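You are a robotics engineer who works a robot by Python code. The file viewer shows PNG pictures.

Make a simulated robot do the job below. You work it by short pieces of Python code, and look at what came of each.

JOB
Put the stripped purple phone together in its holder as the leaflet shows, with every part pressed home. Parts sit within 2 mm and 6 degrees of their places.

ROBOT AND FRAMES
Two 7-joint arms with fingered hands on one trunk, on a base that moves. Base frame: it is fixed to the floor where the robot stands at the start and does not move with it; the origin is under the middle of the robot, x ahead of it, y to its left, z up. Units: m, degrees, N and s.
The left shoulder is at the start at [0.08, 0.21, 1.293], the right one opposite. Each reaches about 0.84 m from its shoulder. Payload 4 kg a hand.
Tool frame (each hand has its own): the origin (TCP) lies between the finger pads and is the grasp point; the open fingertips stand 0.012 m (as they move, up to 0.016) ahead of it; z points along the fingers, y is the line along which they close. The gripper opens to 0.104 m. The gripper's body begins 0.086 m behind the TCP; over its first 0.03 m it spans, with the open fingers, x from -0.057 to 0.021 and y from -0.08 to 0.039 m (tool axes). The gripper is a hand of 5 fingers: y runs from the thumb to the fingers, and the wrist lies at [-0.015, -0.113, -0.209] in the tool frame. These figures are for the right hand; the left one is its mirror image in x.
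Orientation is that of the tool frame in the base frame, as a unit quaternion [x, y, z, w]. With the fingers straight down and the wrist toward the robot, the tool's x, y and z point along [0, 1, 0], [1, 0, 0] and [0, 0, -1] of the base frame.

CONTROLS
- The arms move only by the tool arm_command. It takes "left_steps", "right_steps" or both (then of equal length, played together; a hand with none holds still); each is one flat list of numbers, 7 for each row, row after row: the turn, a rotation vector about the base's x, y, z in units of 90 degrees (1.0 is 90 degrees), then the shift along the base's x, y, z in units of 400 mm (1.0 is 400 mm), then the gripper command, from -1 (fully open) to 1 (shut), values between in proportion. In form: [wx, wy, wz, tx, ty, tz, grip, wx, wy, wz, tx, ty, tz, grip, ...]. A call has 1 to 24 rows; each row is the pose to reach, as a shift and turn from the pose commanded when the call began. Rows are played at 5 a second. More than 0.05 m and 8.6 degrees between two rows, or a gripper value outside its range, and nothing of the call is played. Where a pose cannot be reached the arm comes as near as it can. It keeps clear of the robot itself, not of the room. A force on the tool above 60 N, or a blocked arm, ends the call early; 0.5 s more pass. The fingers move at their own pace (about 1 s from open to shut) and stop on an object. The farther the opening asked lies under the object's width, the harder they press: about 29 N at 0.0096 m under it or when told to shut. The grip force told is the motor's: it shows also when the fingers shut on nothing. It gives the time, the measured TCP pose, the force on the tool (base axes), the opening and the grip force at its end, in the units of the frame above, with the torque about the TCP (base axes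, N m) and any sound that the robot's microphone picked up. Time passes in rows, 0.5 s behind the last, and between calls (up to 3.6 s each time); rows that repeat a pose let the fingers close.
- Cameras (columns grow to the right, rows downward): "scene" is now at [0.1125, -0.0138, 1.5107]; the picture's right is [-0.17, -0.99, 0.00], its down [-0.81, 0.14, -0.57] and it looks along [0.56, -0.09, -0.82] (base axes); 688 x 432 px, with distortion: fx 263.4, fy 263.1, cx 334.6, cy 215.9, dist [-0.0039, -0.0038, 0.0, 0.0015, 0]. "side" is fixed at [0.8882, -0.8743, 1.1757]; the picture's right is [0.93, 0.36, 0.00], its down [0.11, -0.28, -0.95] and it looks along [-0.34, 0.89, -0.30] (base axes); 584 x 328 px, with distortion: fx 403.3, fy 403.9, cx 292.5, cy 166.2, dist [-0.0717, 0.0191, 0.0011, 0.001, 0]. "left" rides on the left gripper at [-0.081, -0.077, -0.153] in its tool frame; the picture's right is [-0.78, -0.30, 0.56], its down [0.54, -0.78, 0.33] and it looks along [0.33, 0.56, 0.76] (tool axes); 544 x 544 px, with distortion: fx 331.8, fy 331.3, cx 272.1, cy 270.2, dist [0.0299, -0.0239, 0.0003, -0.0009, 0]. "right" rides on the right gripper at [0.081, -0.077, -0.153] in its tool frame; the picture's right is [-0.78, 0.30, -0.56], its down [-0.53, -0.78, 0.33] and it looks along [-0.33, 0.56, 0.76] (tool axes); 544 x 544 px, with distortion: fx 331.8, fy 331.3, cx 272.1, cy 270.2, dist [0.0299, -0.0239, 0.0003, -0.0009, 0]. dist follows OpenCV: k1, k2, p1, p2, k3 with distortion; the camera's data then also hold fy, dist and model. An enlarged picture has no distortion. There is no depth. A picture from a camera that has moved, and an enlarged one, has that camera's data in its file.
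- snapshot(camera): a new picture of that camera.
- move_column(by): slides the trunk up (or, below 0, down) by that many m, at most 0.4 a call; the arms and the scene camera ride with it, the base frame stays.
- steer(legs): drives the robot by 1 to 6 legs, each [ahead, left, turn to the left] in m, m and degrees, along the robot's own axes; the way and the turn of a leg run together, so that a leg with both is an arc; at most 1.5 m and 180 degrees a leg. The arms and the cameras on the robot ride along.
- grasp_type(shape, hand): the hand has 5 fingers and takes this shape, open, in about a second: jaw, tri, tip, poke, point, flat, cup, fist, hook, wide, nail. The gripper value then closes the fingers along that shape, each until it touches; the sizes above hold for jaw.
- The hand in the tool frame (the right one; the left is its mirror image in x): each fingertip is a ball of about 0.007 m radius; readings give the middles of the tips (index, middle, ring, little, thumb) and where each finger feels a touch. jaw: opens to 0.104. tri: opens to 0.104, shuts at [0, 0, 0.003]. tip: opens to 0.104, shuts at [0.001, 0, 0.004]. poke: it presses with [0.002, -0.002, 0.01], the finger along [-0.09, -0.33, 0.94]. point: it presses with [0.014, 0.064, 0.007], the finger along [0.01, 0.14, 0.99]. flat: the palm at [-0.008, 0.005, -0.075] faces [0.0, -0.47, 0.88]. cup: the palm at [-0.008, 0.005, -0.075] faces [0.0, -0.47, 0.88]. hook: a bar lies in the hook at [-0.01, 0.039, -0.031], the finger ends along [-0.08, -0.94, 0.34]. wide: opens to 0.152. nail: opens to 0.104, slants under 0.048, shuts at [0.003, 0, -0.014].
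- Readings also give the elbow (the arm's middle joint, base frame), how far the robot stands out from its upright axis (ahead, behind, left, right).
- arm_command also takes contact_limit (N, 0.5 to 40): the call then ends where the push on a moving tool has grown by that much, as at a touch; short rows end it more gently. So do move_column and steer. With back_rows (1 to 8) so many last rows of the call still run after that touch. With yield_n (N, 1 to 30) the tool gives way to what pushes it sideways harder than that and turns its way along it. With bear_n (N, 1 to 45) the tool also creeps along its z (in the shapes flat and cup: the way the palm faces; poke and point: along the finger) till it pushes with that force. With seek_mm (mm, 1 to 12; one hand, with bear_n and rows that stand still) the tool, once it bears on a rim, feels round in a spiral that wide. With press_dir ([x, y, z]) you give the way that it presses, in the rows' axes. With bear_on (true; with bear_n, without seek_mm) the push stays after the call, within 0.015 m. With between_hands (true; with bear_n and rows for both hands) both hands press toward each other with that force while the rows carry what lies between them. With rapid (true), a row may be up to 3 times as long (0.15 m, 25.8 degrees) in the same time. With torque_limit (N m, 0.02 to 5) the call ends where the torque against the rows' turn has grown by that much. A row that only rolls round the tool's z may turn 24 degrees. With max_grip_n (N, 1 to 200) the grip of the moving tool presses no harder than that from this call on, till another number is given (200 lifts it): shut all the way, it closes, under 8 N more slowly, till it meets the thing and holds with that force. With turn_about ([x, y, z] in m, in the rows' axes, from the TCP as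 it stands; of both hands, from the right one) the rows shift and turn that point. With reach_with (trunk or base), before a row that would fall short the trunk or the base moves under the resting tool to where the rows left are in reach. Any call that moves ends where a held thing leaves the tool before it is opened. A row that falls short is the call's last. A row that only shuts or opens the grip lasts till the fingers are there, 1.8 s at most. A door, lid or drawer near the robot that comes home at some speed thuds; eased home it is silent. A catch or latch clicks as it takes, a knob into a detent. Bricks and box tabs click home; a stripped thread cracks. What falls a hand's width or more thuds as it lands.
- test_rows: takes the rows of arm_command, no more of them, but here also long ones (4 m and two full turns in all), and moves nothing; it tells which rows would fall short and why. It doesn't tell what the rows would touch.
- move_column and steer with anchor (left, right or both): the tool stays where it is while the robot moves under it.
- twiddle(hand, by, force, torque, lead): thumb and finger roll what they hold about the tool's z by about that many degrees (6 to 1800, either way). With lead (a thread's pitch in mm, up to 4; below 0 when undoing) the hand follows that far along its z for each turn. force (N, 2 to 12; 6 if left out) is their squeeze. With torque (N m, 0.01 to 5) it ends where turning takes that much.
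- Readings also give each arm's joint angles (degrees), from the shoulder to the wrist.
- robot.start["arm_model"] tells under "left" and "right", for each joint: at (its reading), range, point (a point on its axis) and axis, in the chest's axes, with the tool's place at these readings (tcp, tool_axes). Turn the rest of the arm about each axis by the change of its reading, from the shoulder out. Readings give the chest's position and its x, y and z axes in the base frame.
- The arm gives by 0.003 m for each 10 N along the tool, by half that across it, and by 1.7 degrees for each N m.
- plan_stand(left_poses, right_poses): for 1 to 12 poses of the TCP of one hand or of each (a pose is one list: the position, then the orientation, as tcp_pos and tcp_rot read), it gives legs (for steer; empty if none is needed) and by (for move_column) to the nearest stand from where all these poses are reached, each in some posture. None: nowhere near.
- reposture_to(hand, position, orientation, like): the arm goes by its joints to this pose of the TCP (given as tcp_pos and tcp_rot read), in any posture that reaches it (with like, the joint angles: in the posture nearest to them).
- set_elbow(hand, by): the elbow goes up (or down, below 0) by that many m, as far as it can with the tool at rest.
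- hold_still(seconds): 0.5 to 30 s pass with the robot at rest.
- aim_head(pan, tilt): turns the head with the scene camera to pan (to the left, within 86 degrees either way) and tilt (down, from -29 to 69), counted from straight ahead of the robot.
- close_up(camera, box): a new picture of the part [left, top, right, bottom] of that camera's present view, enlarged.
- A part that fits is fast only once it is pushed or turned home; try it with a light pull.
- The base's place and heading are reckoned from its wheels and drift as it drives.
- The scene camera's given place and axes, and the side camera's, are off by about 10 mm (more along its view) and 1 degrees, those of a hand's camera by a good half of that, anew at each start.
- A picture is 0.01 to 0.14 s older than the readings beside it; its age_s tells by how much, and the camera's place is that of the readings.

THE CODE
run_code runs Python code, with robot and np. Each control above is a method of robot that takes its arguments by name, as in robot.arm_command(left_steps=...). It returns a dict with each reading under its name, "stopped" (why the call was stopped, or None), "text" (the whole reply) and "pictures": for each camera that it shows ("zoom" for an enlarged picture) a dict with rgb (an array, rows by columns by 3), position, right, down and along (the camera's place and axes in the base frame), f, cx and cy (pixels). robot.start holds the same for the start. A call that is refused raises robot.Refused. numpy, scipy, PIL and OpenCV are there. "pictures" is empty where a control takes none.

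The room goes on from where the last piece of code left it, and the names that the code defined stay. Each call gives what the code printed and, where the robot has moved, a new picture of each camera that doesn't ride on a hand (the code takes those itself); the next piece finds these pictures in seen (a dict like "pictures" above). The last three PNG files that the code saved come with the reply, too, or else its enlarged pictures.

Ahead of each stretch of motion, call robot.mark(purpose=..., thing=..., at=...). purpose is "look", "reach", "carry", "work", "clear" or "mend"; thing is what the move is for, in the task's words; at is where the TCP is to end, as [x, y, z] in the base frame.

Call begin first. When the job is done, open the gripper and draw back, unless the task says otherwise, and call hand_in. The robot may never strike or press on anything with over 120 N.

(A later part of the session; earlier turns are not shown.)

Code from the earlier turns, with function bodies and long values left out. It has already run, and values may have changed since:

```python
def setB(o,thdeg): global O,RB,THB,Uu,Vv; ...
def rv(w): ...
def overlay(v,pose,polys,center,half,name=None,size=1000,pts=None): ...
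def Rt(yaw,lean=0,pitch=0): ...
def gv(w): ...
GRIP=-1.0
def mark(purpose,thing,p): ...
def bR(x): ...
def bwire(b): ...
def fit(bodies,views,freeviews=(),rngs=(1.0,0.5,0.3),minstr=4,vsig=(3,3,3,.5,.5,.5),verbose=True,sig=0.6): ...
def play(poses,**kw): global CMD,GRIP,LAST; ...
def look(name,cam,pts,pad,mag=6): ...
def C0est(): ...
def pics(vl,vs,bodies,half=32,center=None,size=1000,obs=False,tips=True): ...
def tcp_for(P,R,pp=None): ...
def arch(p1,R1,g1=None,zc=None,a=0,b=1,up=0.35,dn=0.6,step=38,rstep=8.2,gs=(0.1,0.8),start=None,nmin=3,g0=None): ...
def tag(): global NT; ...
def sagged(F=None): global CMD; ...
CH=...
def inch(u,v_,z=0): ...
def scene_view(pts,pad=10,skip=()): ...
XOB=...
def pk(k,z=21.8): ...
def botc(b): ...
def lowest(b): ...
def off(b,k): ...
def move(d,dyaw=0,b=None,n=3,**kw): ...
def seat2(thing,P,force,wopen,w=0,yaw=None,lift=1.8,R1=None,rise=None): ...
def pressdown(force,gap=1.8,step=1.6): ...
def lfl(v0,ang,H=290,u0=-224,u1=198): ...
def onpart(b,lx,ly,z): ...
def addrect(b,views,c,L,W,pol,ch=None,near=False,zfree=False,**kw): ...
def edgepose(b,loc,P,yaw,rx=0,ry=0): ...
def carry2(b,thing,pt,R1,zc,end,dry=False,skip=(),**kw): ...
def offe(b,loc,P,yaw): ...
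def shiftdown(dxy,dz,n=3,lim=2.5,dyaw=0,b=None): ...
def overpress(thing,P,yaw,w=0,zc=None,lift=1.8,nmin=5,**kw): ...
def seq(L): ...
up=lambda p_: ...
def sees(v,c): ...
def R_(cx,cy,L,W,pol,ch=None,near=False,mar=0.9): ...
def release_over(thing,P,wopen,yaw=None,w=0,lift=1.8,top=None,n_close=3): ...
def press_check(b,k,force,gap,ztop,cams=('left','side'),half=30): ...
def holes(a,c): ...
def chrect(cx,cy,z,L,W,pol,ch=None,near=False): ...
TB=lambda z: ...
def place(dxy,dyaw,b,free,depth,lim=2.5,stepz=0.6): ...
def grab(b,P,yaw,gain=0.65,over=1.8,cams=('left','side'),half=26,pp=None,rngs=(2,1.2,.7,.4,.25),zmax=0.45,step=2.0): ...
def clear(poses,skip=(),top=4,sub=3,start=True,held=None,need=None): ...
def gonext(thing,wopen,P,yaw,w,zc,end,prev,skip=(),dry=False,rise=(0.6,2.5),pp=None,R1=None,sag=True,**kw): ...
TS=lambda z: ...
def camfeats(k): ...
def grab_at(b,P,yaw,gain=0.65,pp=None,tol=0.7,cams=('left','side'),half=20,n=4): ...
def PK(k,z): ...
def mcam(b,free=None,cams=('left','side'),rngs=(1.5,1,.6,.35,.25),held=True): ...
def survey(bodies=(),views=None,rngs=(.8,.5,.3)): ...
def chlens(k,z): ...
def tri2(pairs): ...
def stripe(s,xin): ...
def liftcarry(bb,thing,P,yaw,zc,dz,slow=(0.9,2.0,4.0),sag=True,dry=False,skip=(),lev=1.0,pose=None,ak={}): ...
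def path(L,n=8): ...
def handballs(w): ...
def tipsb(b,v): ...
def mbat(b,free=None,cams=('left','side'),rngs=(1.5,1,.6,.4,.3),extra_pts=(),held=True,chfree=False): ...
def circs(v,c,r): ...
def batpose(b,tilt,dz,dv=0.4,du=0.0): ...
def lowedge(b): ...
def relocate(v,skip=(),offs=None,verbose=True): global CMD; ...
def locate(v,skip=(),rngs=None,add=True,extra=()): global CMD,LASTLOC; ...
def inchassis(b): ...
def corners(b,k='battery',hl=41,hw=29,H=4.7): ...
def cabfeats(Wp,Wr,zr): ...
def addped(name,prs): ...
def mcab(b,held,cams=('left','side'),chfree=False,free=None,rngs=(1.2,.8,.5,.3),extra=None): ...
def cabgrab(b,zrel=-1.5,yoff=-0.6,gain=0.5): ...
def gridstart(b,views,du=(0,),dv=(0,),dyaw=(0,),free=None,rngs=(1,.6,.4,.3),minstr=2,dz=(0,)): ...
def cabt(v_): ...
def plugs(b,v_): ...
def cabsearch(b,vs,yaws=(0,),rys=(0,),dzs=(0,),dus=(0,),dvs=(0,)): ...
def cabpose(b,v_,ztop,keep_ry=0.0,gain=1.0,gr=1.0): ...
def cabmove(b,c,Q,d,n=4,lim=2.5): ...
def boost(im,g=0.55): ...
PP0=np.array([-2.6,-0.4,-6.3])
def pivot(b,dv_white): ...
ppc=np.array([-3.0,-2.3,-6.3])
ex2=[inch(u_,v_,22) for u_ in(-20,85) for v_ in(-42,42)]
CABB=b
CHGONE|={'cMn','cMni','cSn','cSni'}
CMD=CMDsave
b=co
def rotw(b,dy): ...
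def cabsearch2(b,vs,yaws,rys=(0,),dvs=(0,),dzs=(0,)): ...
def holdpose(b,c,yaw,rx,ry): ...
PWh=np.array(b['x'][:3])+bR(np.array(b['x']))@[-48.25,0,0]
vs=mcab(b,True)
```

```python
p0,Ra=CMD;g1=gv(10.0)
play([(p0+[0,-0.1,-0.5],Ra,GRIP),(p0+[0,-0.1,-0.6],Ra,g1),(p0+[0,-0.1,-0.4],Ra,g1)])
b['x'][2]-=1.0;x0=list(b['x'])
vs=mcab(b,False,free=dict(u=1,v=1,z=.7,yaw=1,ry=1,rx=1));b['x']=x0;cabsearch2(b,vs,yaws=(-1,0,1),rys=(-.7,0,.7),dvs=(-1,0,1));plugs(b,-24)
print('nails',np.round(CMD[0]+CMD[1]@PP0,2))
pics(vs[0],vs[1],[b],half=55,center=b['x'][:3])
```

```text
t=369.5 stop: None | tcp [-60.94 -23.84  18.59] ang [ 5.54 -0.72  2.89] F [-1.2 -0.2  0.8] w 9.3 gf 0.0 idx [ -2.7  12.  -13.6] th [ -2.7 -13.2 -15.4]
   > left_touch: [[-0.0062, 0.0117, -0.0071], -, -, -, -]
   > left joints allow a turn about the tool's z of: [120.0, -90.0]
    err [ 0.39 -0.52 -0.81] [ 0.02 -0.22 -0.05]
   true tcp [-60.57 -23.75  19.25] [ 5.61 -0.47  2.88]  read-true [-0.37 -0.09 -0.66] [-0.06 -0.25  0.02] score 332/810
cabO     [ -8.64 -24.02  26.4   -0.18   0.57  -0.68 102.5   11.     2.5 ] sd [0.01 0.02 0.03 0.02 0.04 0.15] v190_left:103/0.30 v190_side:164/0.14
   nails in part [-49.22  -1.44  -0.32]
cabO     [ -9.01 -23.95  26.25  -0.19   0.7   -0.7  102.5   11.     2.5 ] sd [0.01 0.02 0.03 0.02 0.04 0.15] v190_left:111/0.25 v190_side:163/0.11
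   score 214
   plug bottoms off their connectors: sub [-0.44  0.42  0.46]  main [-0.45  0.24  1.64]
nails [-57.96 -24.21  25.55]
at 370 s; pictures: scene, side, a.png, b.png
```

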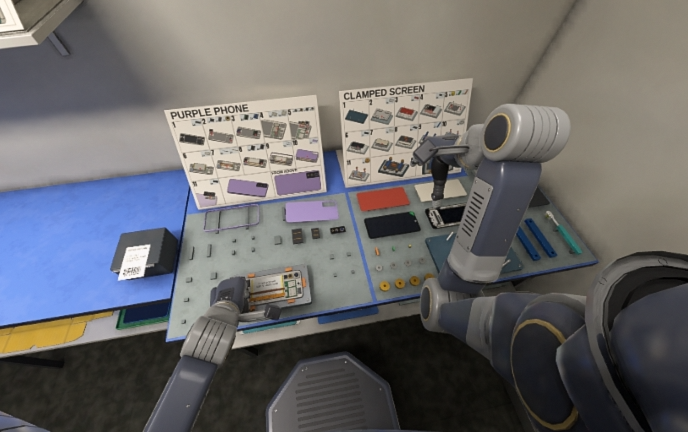

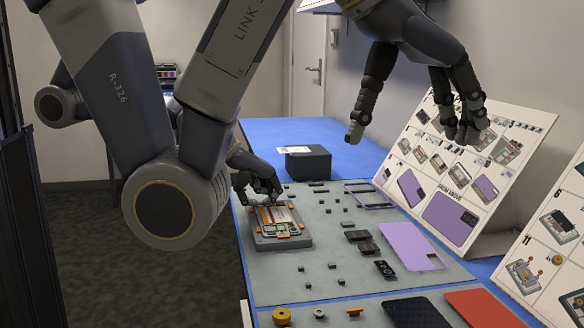

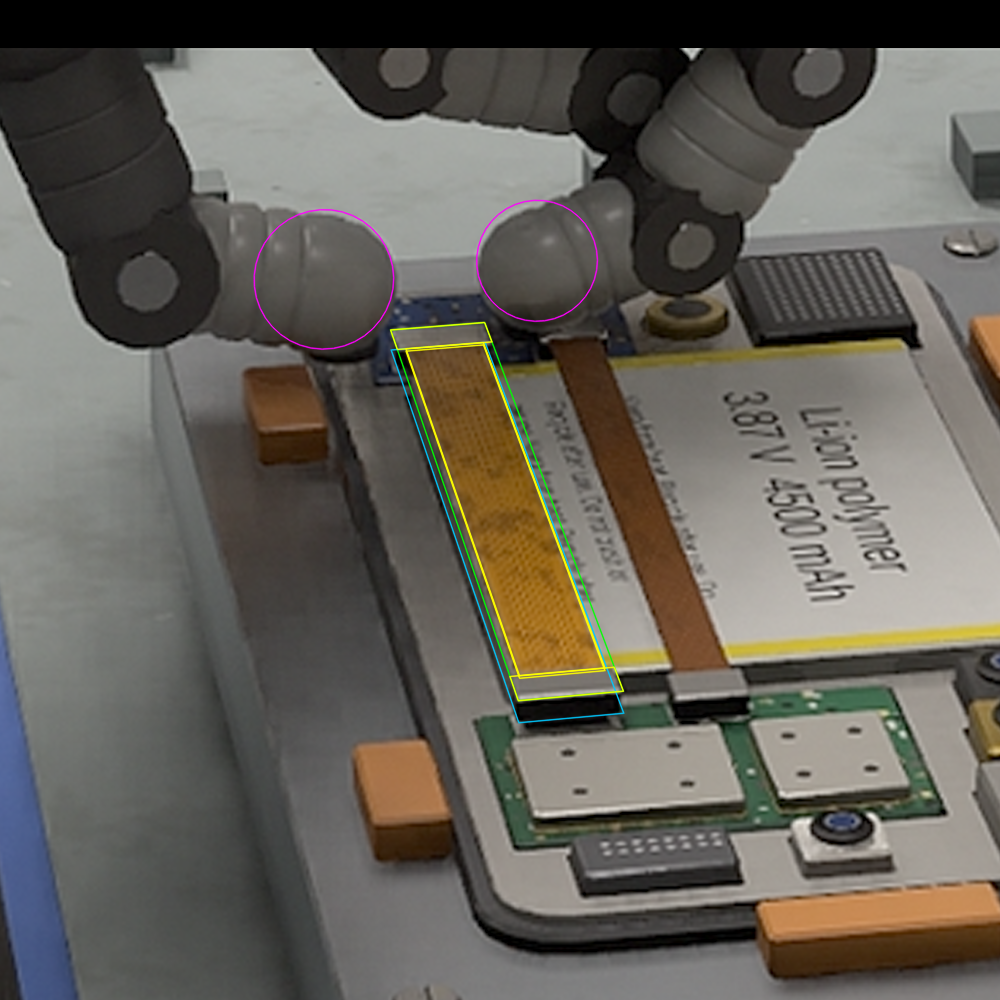

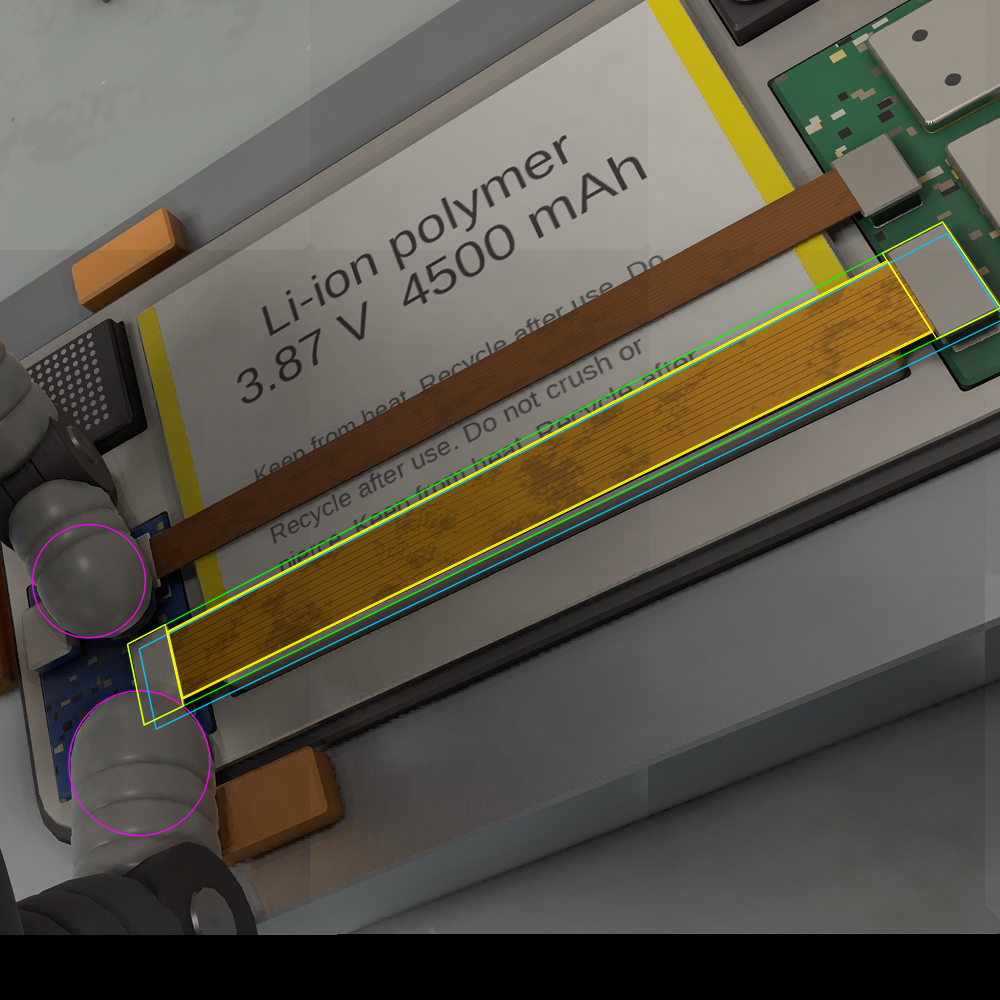

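```python
XOB['cabOP']=(*inch(-8.75,-24)[:2],0,102.5,11,0,26.8)
Pg=inch(39.3,-23.8,26.8);p0,Ra=CMD
R1=Rt(1.0);pt=tcp_for(Pg+[0,0,2.2],R1,ppc)
pre=[(p0+[0,0,1.5],Ra,GRIP),(p0+[0,0,4.5],Ra,GRIP)]
ps_=arch(pt,R1,1.0,zc=27.0,a=0.0,b=0.85,up=0.3,dn=0.6,start=(pre[-1][0],Ra),nmin=6,gs=(0.05,0.6))
clear(ps_,start=False);mark('work','orange flex cable',pt-[0,0,3.5]);play(pre+ps_)
vs=mcab(b,False,free=dict(u=.5,v=1,z=.5,yaw=1,ry=1),rngs=(1.2,.8,.5,.3),extra=ex2);plugs(b,-24);print('press point',np.round(CMD[0]+CMD[1]@ppc,2),np.round(Pg,2))
pics(vs[0],vs[1],[b],half=22,center=[39,-24,25])
overlay(vs[1],vs[1]['pose'],bwire(b),[-57,-20,25],22,'c.png');None
```

```text
clear: cabOP 2.7(thumb@5.0), cabBP 3.7(idx@5.0), batP 5.7(idx@5.0), mainP 6.4(idx@5.0)  n=6
t=371.6 stop: None | tcp [ 35.74 -23.16  21.86] ang [ 0.54 -0.35 -0.31] F [0.1 0.  1.1] w 0.2 gf 4.8 idx [ -4.1   4.8 -14.4] th [ -3.1  -8.2 -14.4]
   > left joints allow a turn about the tool's z of: [140.0, -70.0]
    err [-0.73 -1.29 -0.84] [-0.31 -0.36 -0.46]
   true tcp [ 36.78 -22.25  22.01] [ 0.72 -0.07 -0.09]  read-true [-1.03 -0.91 -0.15] [-0.18 -0.29 -0.22] score 153/360
cabO     [ -9.22 -24.    26.17  -0.33   0.7   -0.63 102.5   11.     2.5 ] sd [0.4  0.08 0.19 0.06 0.05] v191_left:12/0.20 v191_side:94/0.12
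   nails in part [48.63  0.6   1.61]
   plug bottoms off their connectors: sub [-0.66  0.49  0.44]  main [-0.67  0.07  1.5 ]
press point [ 39.8  -24.5   28.31] [ 39.52 -24.12  26.8 ]
at 372 s; pictures: scene, side, a.png, b.png, c.png
```

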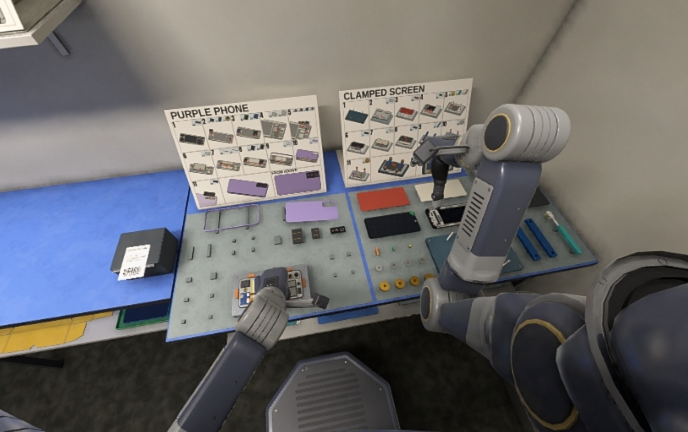

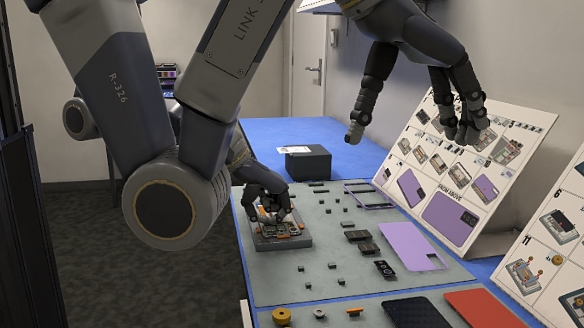

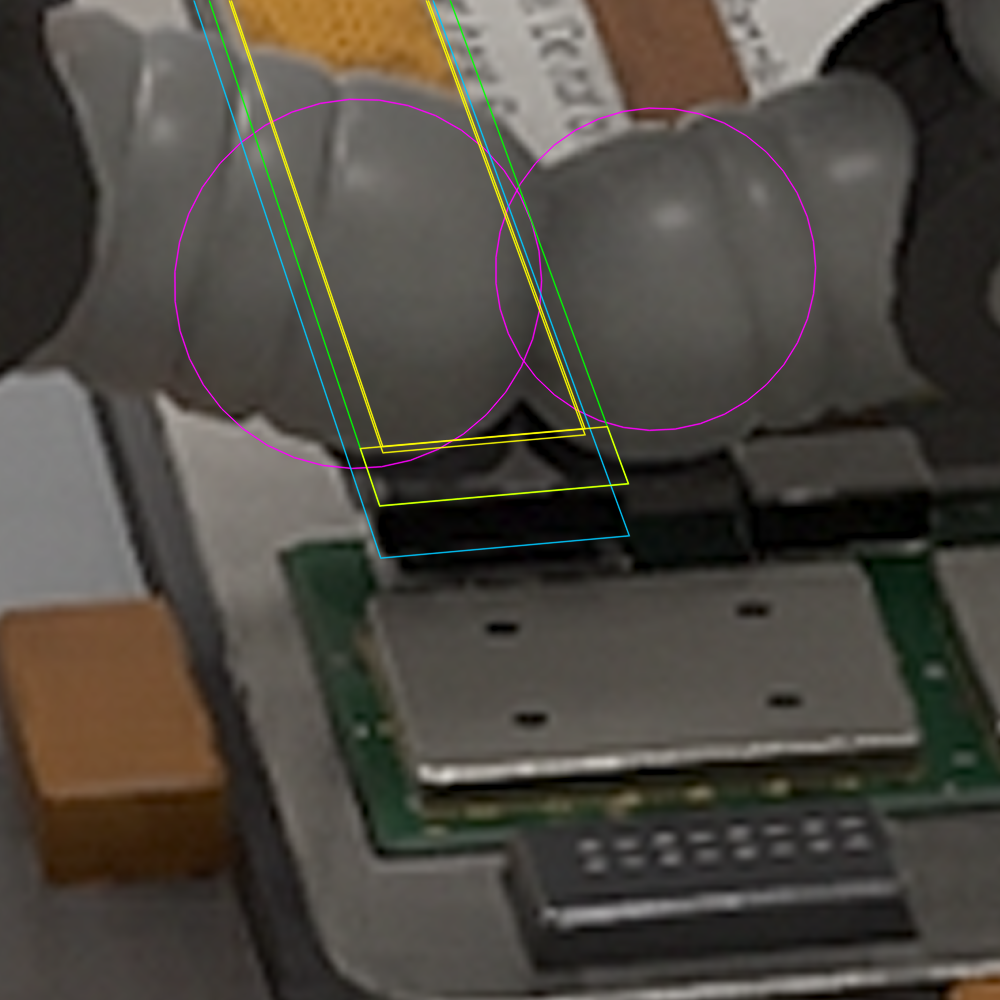

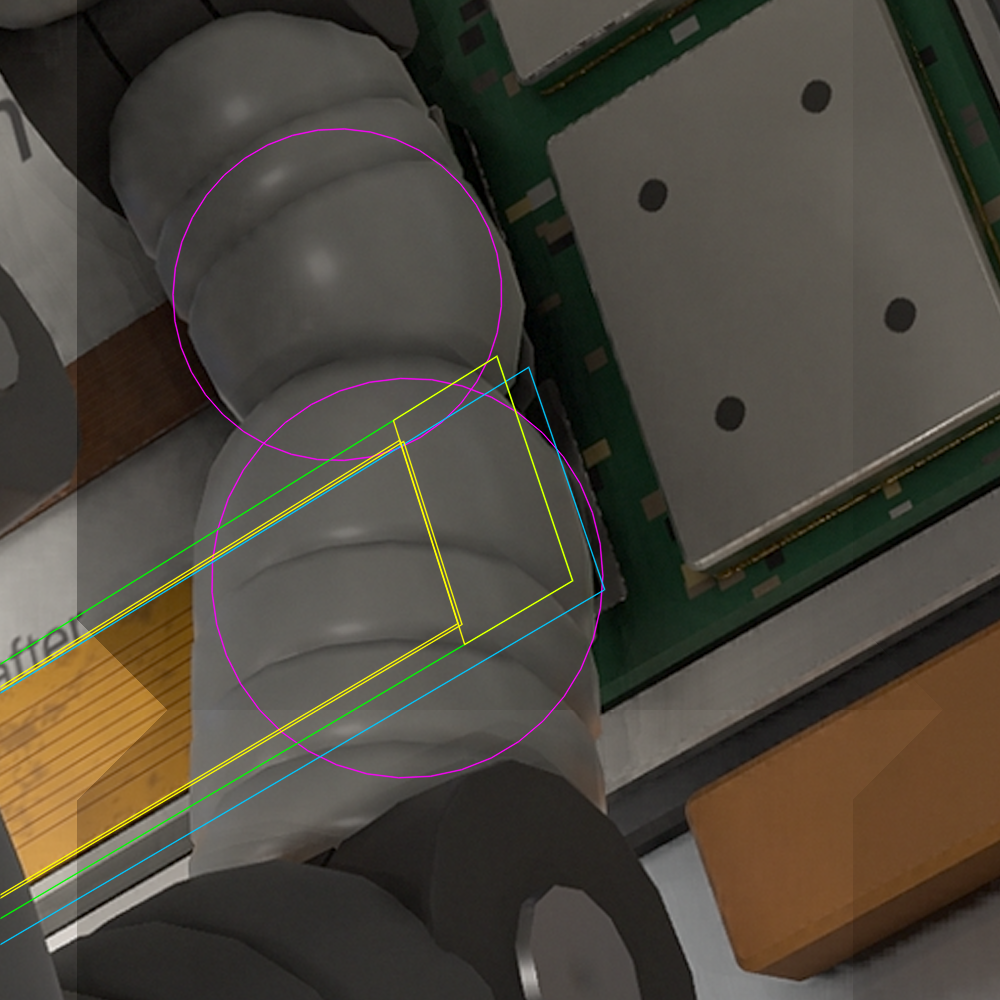

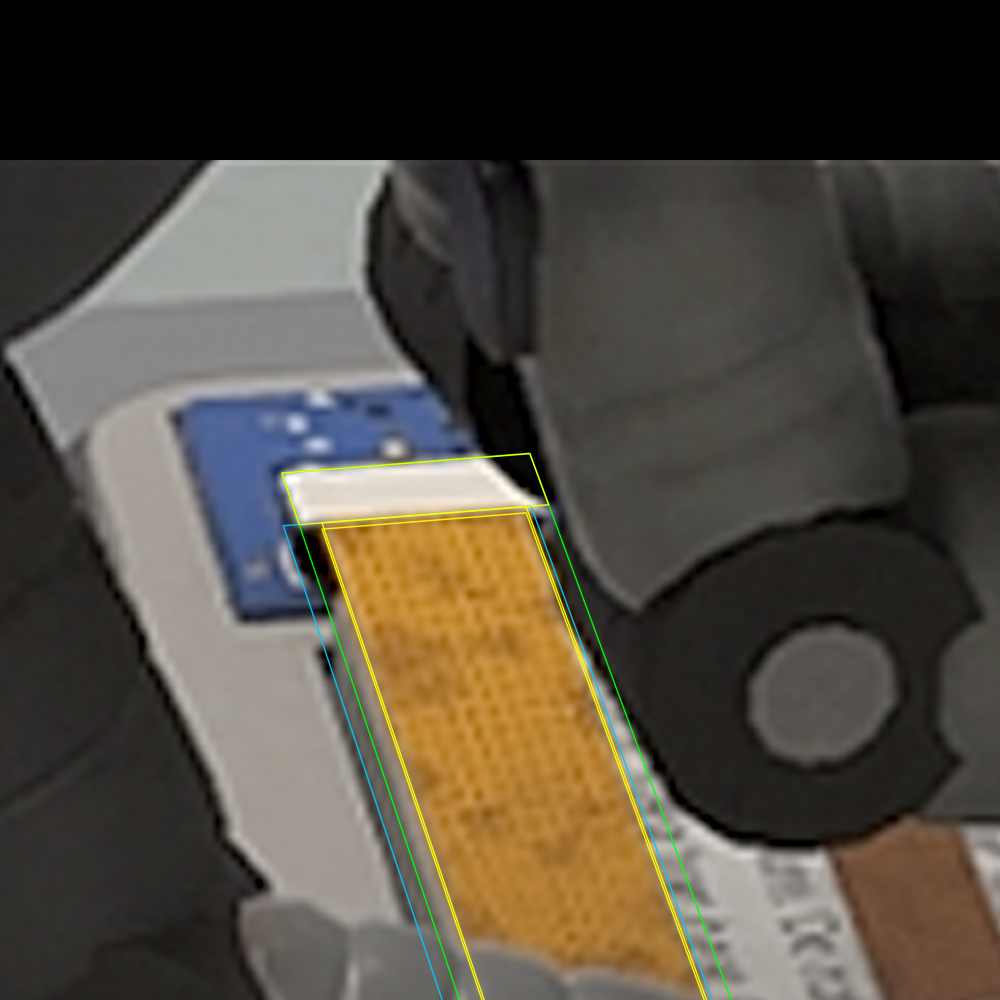

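```python
r=pressdown(8,gap=1.6,step=1.2)
vs=mcab(b,False,free=dict(u=.5,v=1,z=.7,yaw=1,ry=1.5),rngs=(1.5,.8,.5,.3),extra=ex2);plugs(b,-24);print('press point',np.round(CMD[0]+CMD[1]@ppc,2),np.round(Pg,2))
pics(vs[0],vs[1],[b],half=22,center=[39,-24,25])
overlay(vs[1],vs[1]['pose'],bwire(b),[-57,-20,25],22,'c.png');None
```

```text
t=373.2 stop: None | tcp [ 36.75 -21.67  18.26] ang [ 0.69 -0.4  -0.16] F [-0.4 -1.4  5.2] w 0.2 gf 4.5 idx [ -5.4   3.3 -13.7] th [ -3.1  -8.2 -14.4]
   > left joints allow a turn about the tool's z of: [140.0, -80.0]
   > heard: snap
    err [-0.03  0.58  4.65] [-0.06 -0.33 -0.02]
   true tcp [ 36.92 -21.45  18.25] [ 0.73 -0.26  0.07]  read-true [-0.17 -0.21  0.01] [-0.04 -0.14 -0.23] score 151/382
cabO     [ -8.87 -23.61  25.33   0.16   0.7    1.54 102.5   11.     2.5 ] sd [0.4  0.08 0.18 0.07 0.07] v192_left:13/0.18 v192_side:75/0.16
   nails in part [48.39  0.54  0.52]
   plug bottoms off their connectors: sub [-0.39  0.44  1.43]  main [-0.43  0.89 -1.16]
press point [ 39.92 -23.72  24.56] [ 39.52 -24.12  26.8 ]
at 373 s; pictures: scene, side, a.png, b.png, c.png
```

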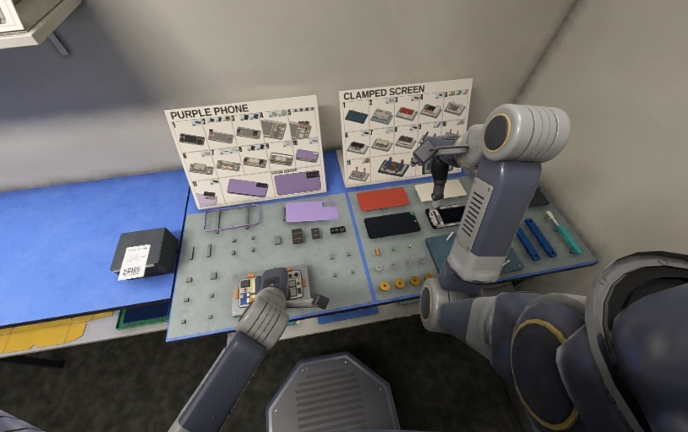

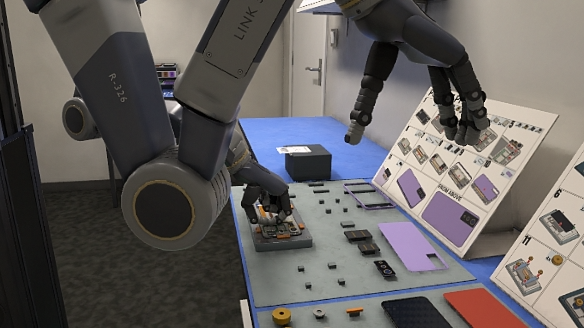

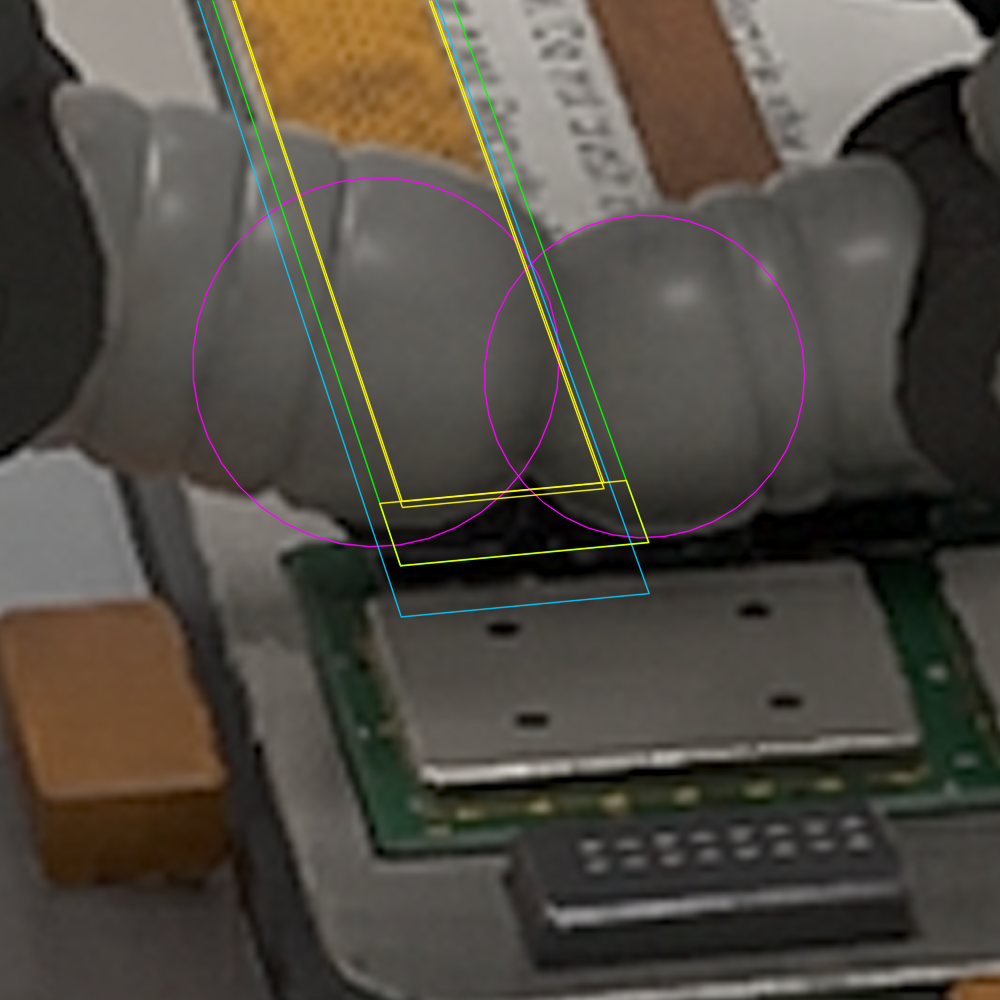

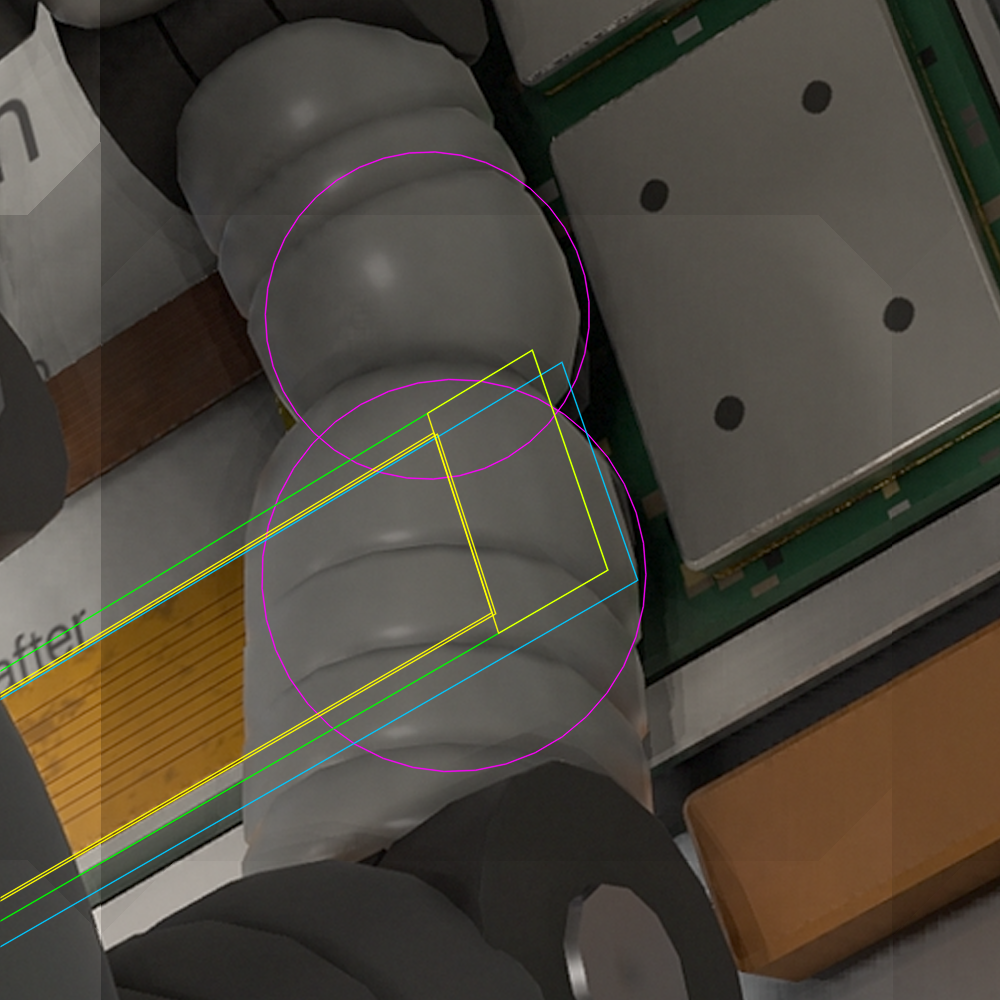

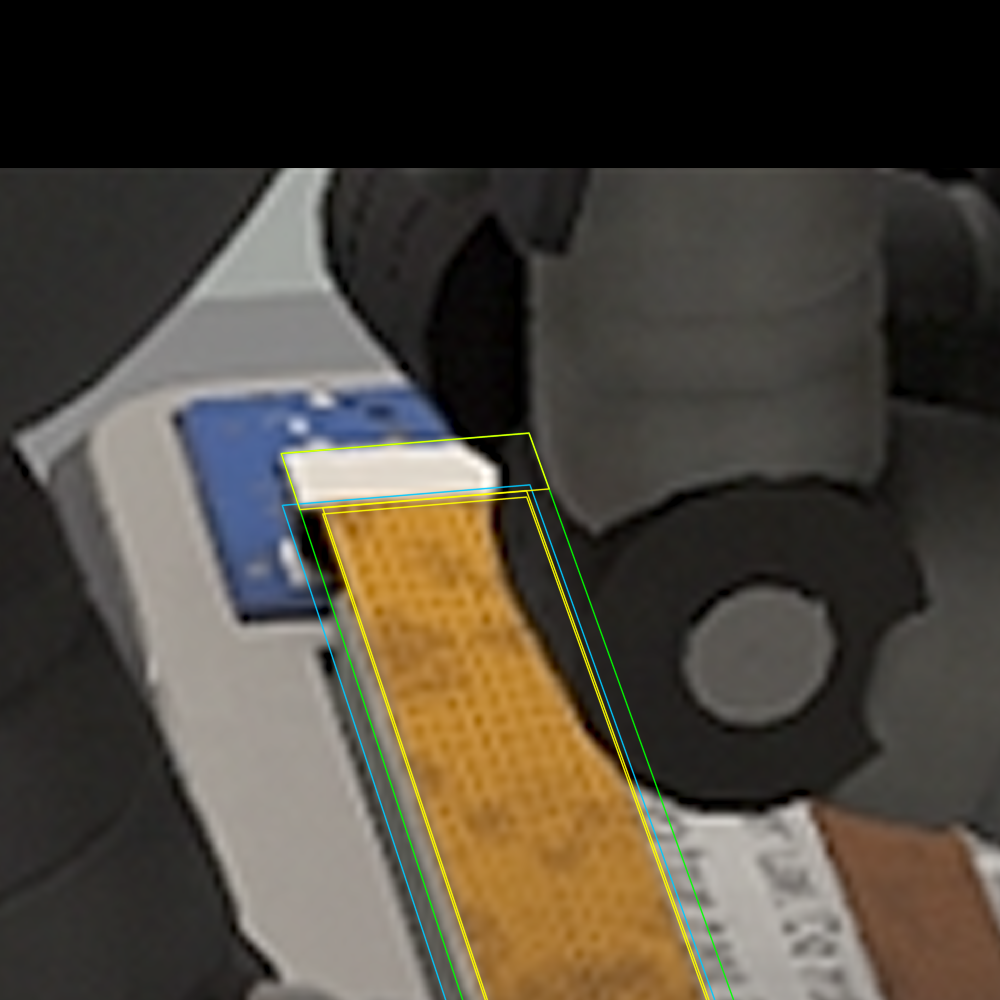

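```python
sagged([0,0,5.0])
Pw=inch(-57,-24,26.0)
overpress('orange flex cable',Pw,0.7,zc=28.0,lift=2.5,nmin=7,a=0.15,b=0.85,up=0.3,dn=0.6)
b['x']=[float(a) for a in cabt(-24)[:2]]+[25.6,CH['x'][3],0,0,102.5,11,2.5]
vs=mcab(b,False,free=dict(u=.7,v=1,z=.7,yaw=1,ry=1.5,rx=1),rngs=(1.5,.8,.5,.3),chfree=True);plugs(b,-24);print('press point',np.round(CMD[0]+CMD[1]@ppc,2),np.round(Pw,2))
cb_=dict(CABB,free=dict(u=.7,v=1,z=.7,yaw=1,ry=1.5,rx=1));cb_['x']=list(CABB['x']);fit([cb_],vs,rngs=(.8,.5,.3),minstr=2);plugs(cb_,-9)
pics(vs[0],vs[1],[b,CABB],half=55,center=[-8,-18,25])
```

```text
clear: cabOP -3.3(thumb@0.0), cabBP -2.1(idx@0.0), mainP 0.5(idx@0.0), batP 1.3(thumb@0.0)  n=7
t=374.8 stop: None | tcp [-61.38 -21.62  20.  ] ang [ 0.54  0.01 -0.37] F [-0.9 -0.5  0.5] w 0.2 gf 5.3 idx [ -4.6   3.7 -14.1] th [ -3.1  -8.2 -14.4]
   > left joints allow a turn about the tool's z of: [110.0, -90.0]
    err [-1.57  0.29 -2.2 ] [-0.37  0.   -0.16]
   true tcp [-60.85 -21.58  20.69] [ 0.65  0.3  -0.27]  read-true [-0.53 -0.03 -0.7 ] [-0.11 -0.29 -0.1 ] score 342/847
   chassis [-0.15 -0.2  21.85 -0.16]
cabO     [ -8.84 -24.03  25.66  -0.14   0.6    0.08 102.5   11.     2.5 ] sd [0.01 0.02 0.05 0.03 0.06 0.16] v193_left:97/0.19 v193_side:137/0.20
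   nails in part [-49.83   1.02   1.21]
   plug bottoms off their connectors: sub [0.13 0.16 0.52]  main [0.13 0.19 0.39]
press point [-58.26 -23.7   26.95] [-56.78 -24.17  26.  ]
cabB     [ -8.82  -9.05  25.84  -0.07  -0.68   0.29 102.5    8.     2.5 ] sd [0.02 0.05 0.09 0.07 0.12 0.23] v193_left:92/0.33 v193_side:120/0.25
   plug bottoms off their connectors: sub [0.1  0.02 0.89]  main [0.1  0.17 0.4 ]
at 375 s; pictures: scene, side, a.png, b.png
```

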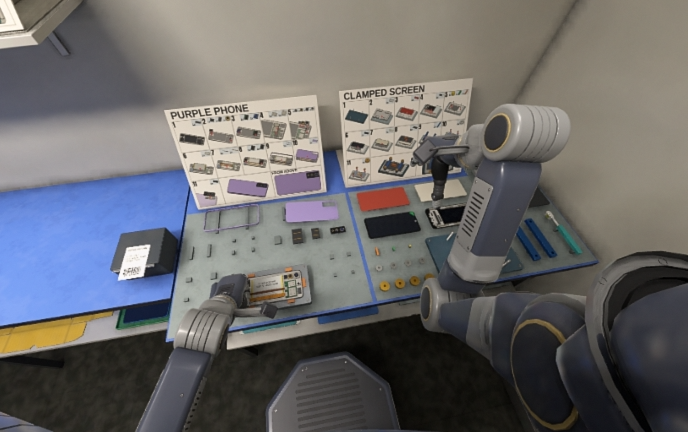

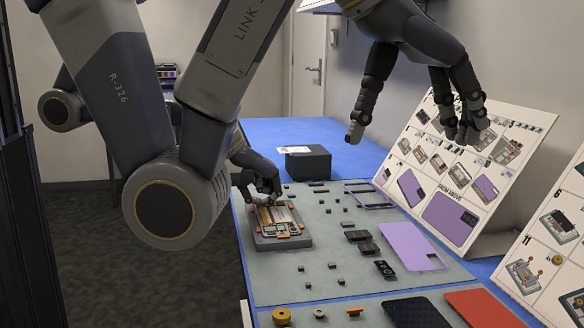

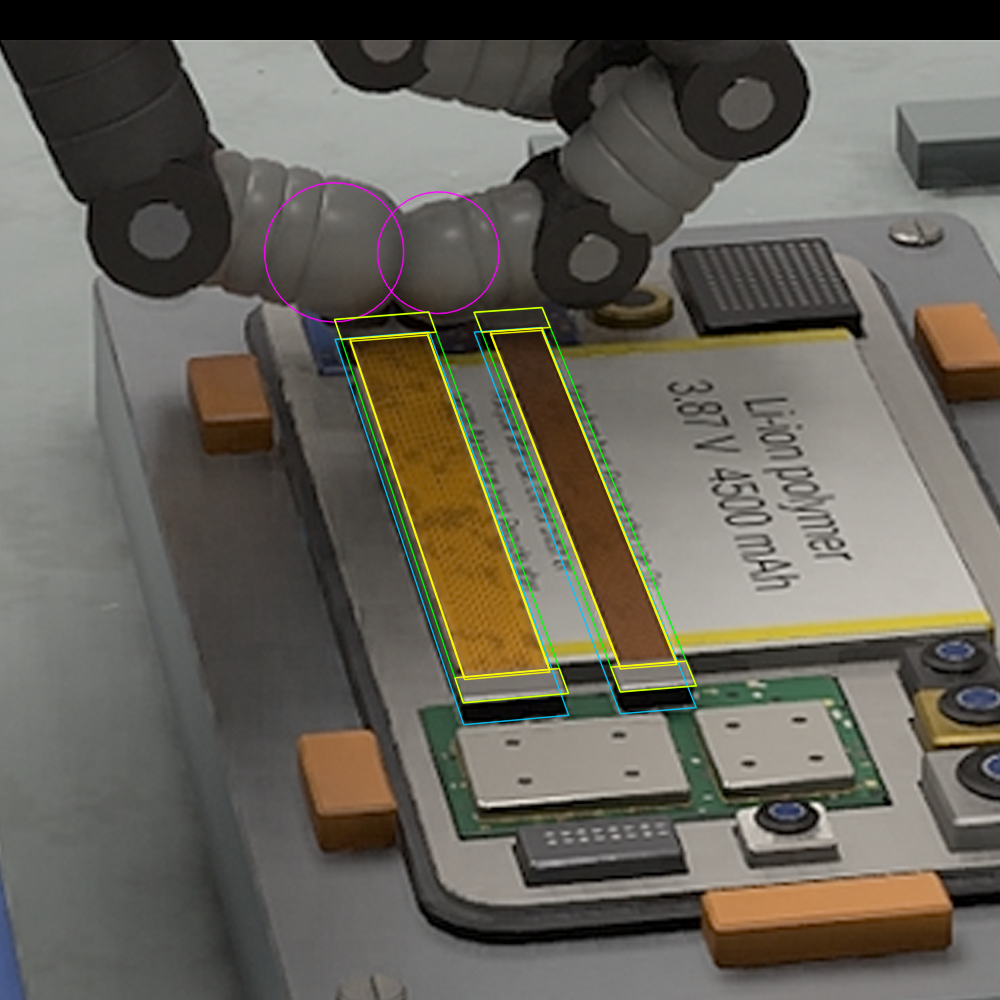

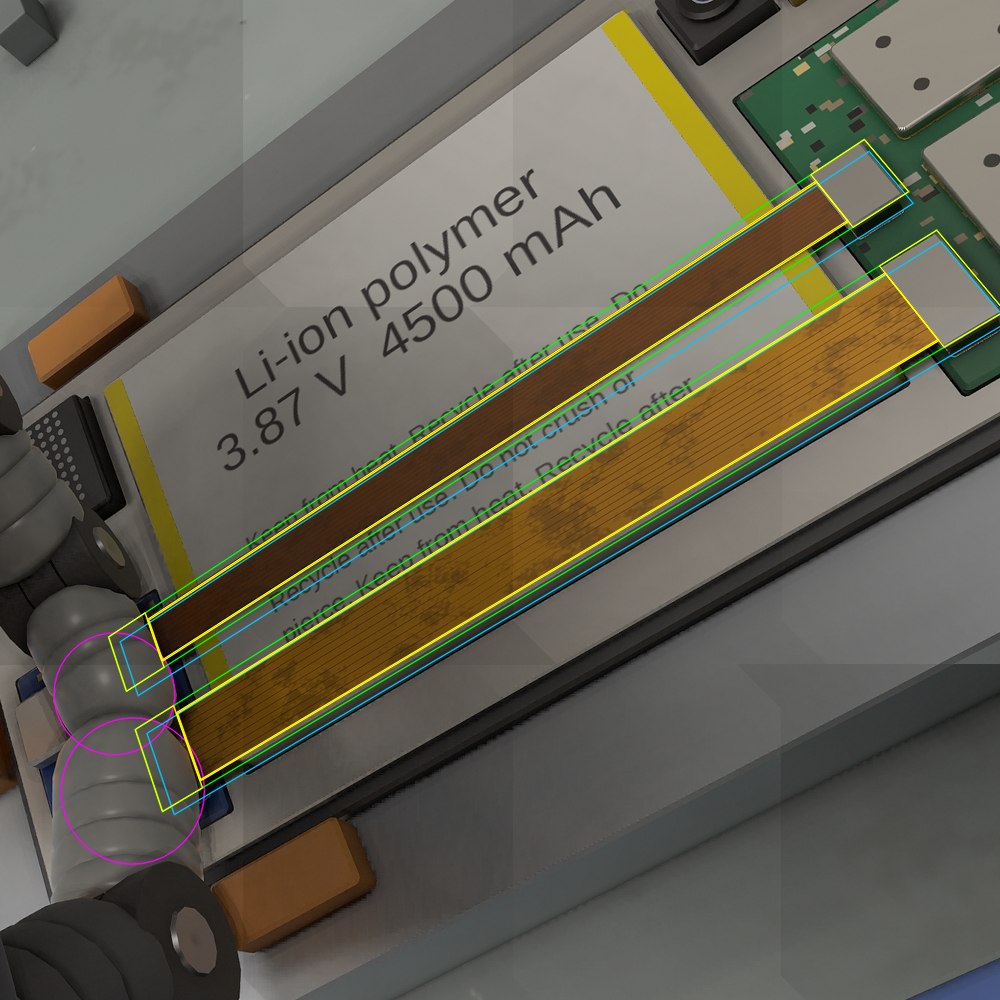

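```python
CMD=(CMD[0],CMD[1]);p1,R1=CMD
ps_=[(p1+[0.4,0,-1.2*i],R1,GRIP) for i in range(1,9)]
r=play(ps_,contact_limit=9);print([l for l in r['text'].split('\n') if 'heard' in l])
vs=mcab(b,False,free=dict(u=.7,v=1,z=.7,yaw=1,ry=1.5,rx=1),rngs=(1.5,.8,.5,.3),chfree=True);plugs(b,-24);print('press point',np.round(CMD[0]+CMD[1]@ppc,2),np.round(Pw,2))
Fp=RB.T@np.array(r['left_wrist_force']);CMDsave=CMD
# the covers on their rests
box=[[60,120,0],[60,180,0],[235,120,0],[235,180,0]]
vsd=look(tag()+'_side','side',box,10);vsc=scene_view(box+[[20,140,0],[173,13,0],[223,13,0],[48,260,0]],10)
overlay(vsd,vsd['pose'],[],[112,150,10],42,'a.png');overlay(vsc,vsc['pose'],[],[112,150,10],55,'b.png');None
```

```text
t=376.6 stop: stopped in row 6 (left hand): the force on the tool changed by as much as was asked; the commanded pose now lies on the row's line, as far along as the tool got | tcp [-60.58 -20.59  19.9 ] ang [ 0.54  0.01 -0.11] F [-0.5 -0.2  2.5] w 0.2 gf 5.8 idx [ -4.9   2.5 -14.2] th [ -3.1  -8.2 -14.4]
   > left joints allow a turn about the tool's z of: [110.0, -90.0]
   > stopped in row 6 (left hand): the force on the tool changed by as much as was asked; the commanded pose now lies on the row's line, as far along as the tool got
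    err [0.32 0.86 8.85] [ 0.18 -0.16  0.03]
[]
   true tcp [-60.26 -21.34  18.92] [ 0.54  0.04 -0.11]  read-true [-0.31  0.75  0.98] [-0.   -0.03 -0.01] score 415/856
   chassis [-0.08 -0.2  21.85 -0.17]
cabO     [ -8.77 -24.05  25.62  -0.16   0.68  -0.01 102.5   11.     2.5 ] sd [0.01 0.04 0.09 0.05 0.11 0.17] v194_left:96/0.23 v194_side:128/0.18
   nails in part [-48.81   1.1   -0.43]
   plug bottoms off their connectors: sub [0.13 0.14 0.42]  main [0.13 0.16 0.43]
press point [-57.16 -23.61  25.2 ] [-56.78 -24.17  26.  ]
view v196_scene [-1.63 -0.55  0.47 -0.08 -0.02 -0.11] sd [0.49 0.4  0.34 0.04 0.04 0.01] inl 512/527 med 0.12
at 377 s; pictures: scene, side, a.png, b.png
```

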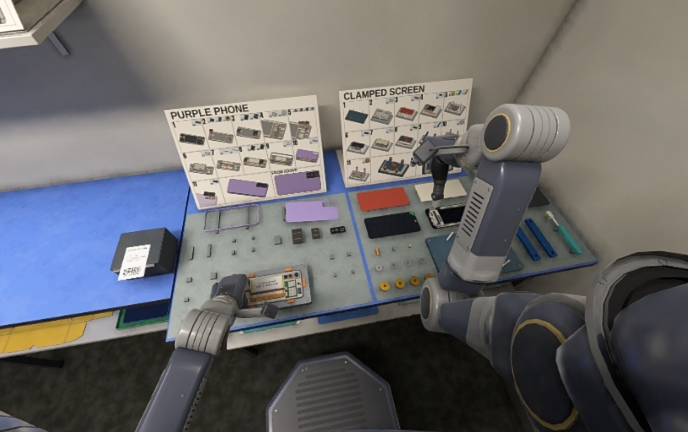

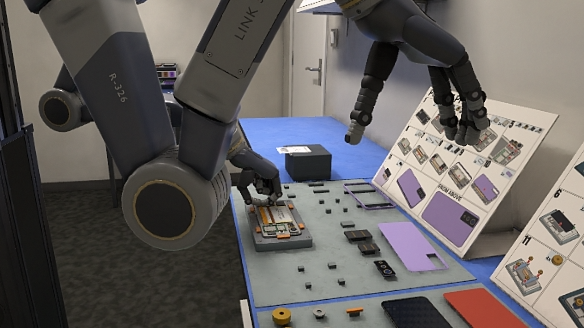

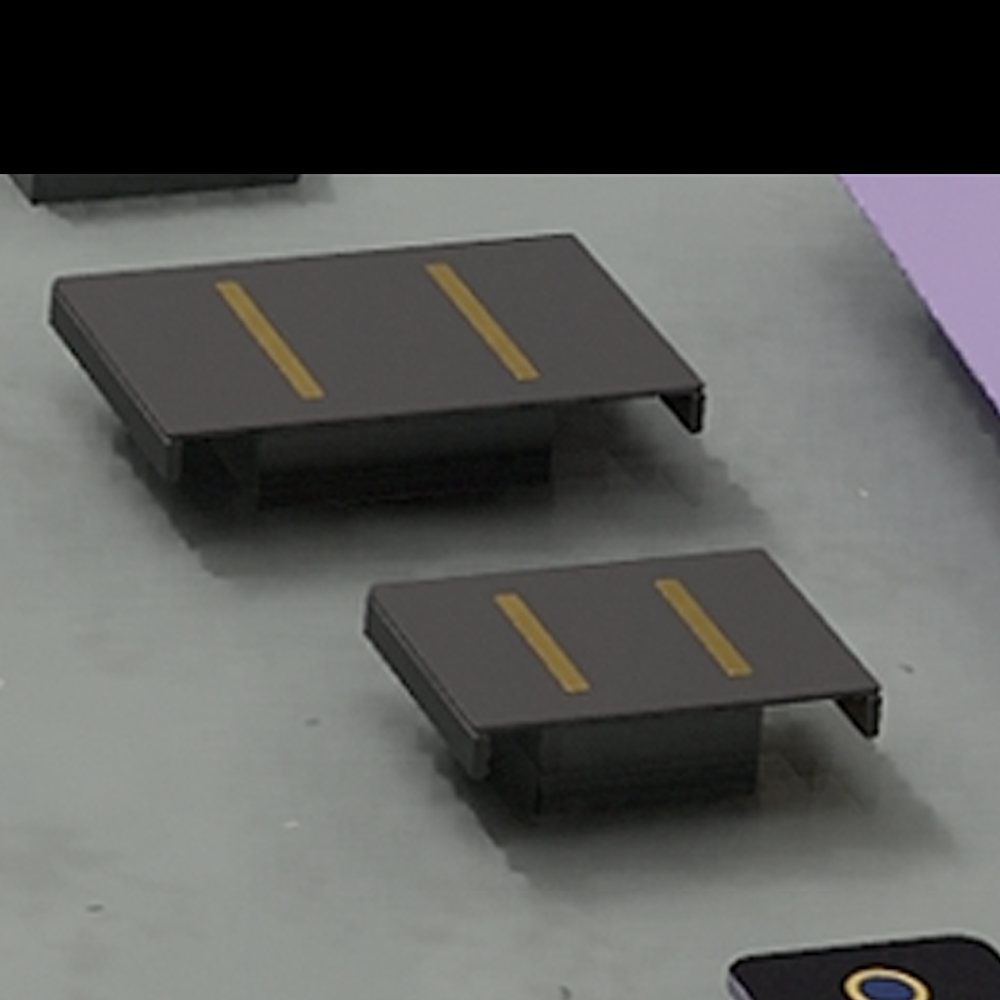

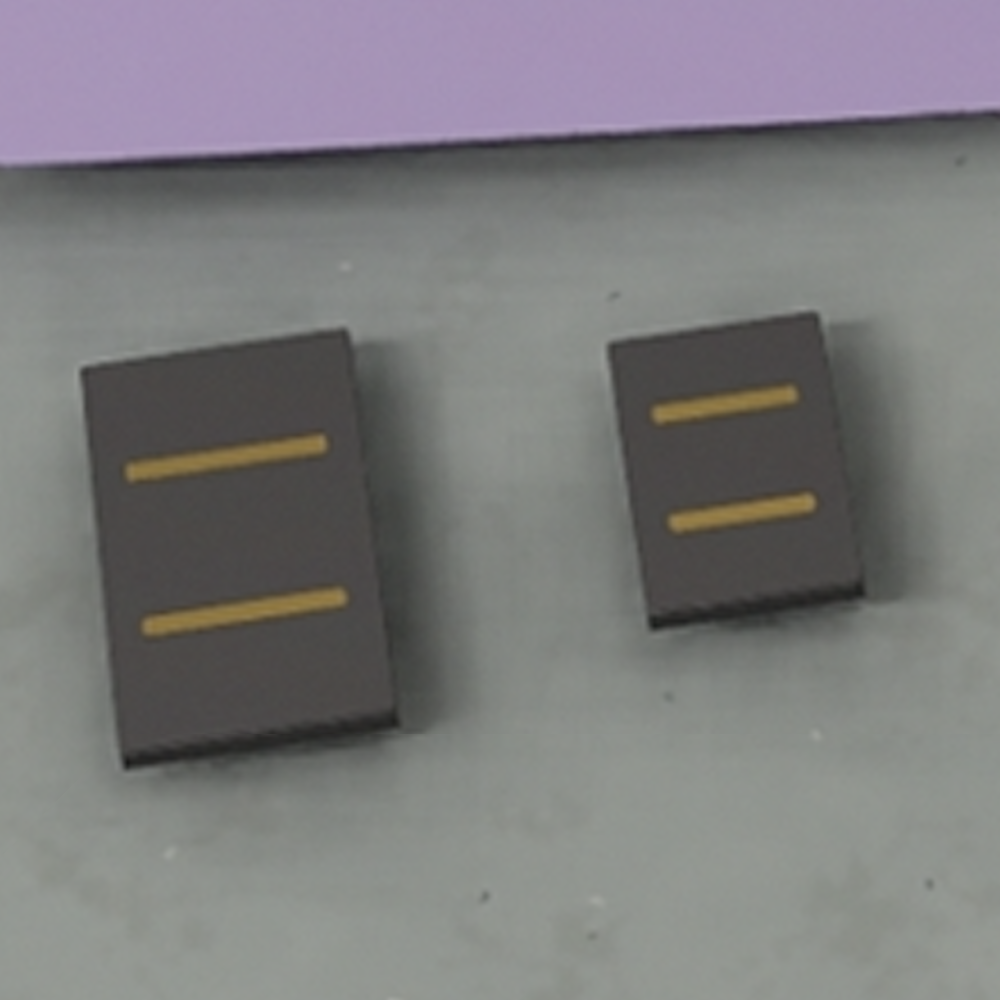

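```python
CABO=b;b['x']=[float(a) for a in cabt(-24)[:2]]+[25.6,CH['x'][3],0,0,102.5,11,2.5]
CHGONE|={'cMw','cMwi','cSw','cSwi'};XOB['cabOP']=(*inch(-8.75,-24)[:2],0,102.5,11,0,25.6)
cB=[((58,280),(82,369)),((573,234),(346,328)),((705,385),(398,712)),((172,437),(120,755))]
cS=[((374,586),(607,344)),((763,549),(817,313)),((881,690),(864,582)),((483,728),(648,616))]
COV={}
for nm_,prs in (('covB',cB),('covS',cS)):
    Q=np.array([tri2([(vsd,a),(vsc,c)])[0] for a,c in prs]);print(np.round(Q,1))
CAL=None
```

```text
[[ 69.  143.5  21.7]
 [ 98.2 162.3  27.6]
 [100.6 153.    4.4]
 [ 66.8 136.9  -6.9]]
[[125.1 146.3  17.6]
 [149.  157.4  24.8]
 [152.4 152.    6.4]
 [126.4 142.2  -3.6]]
at 377 s; pictures: none, as the robot has not moved
```

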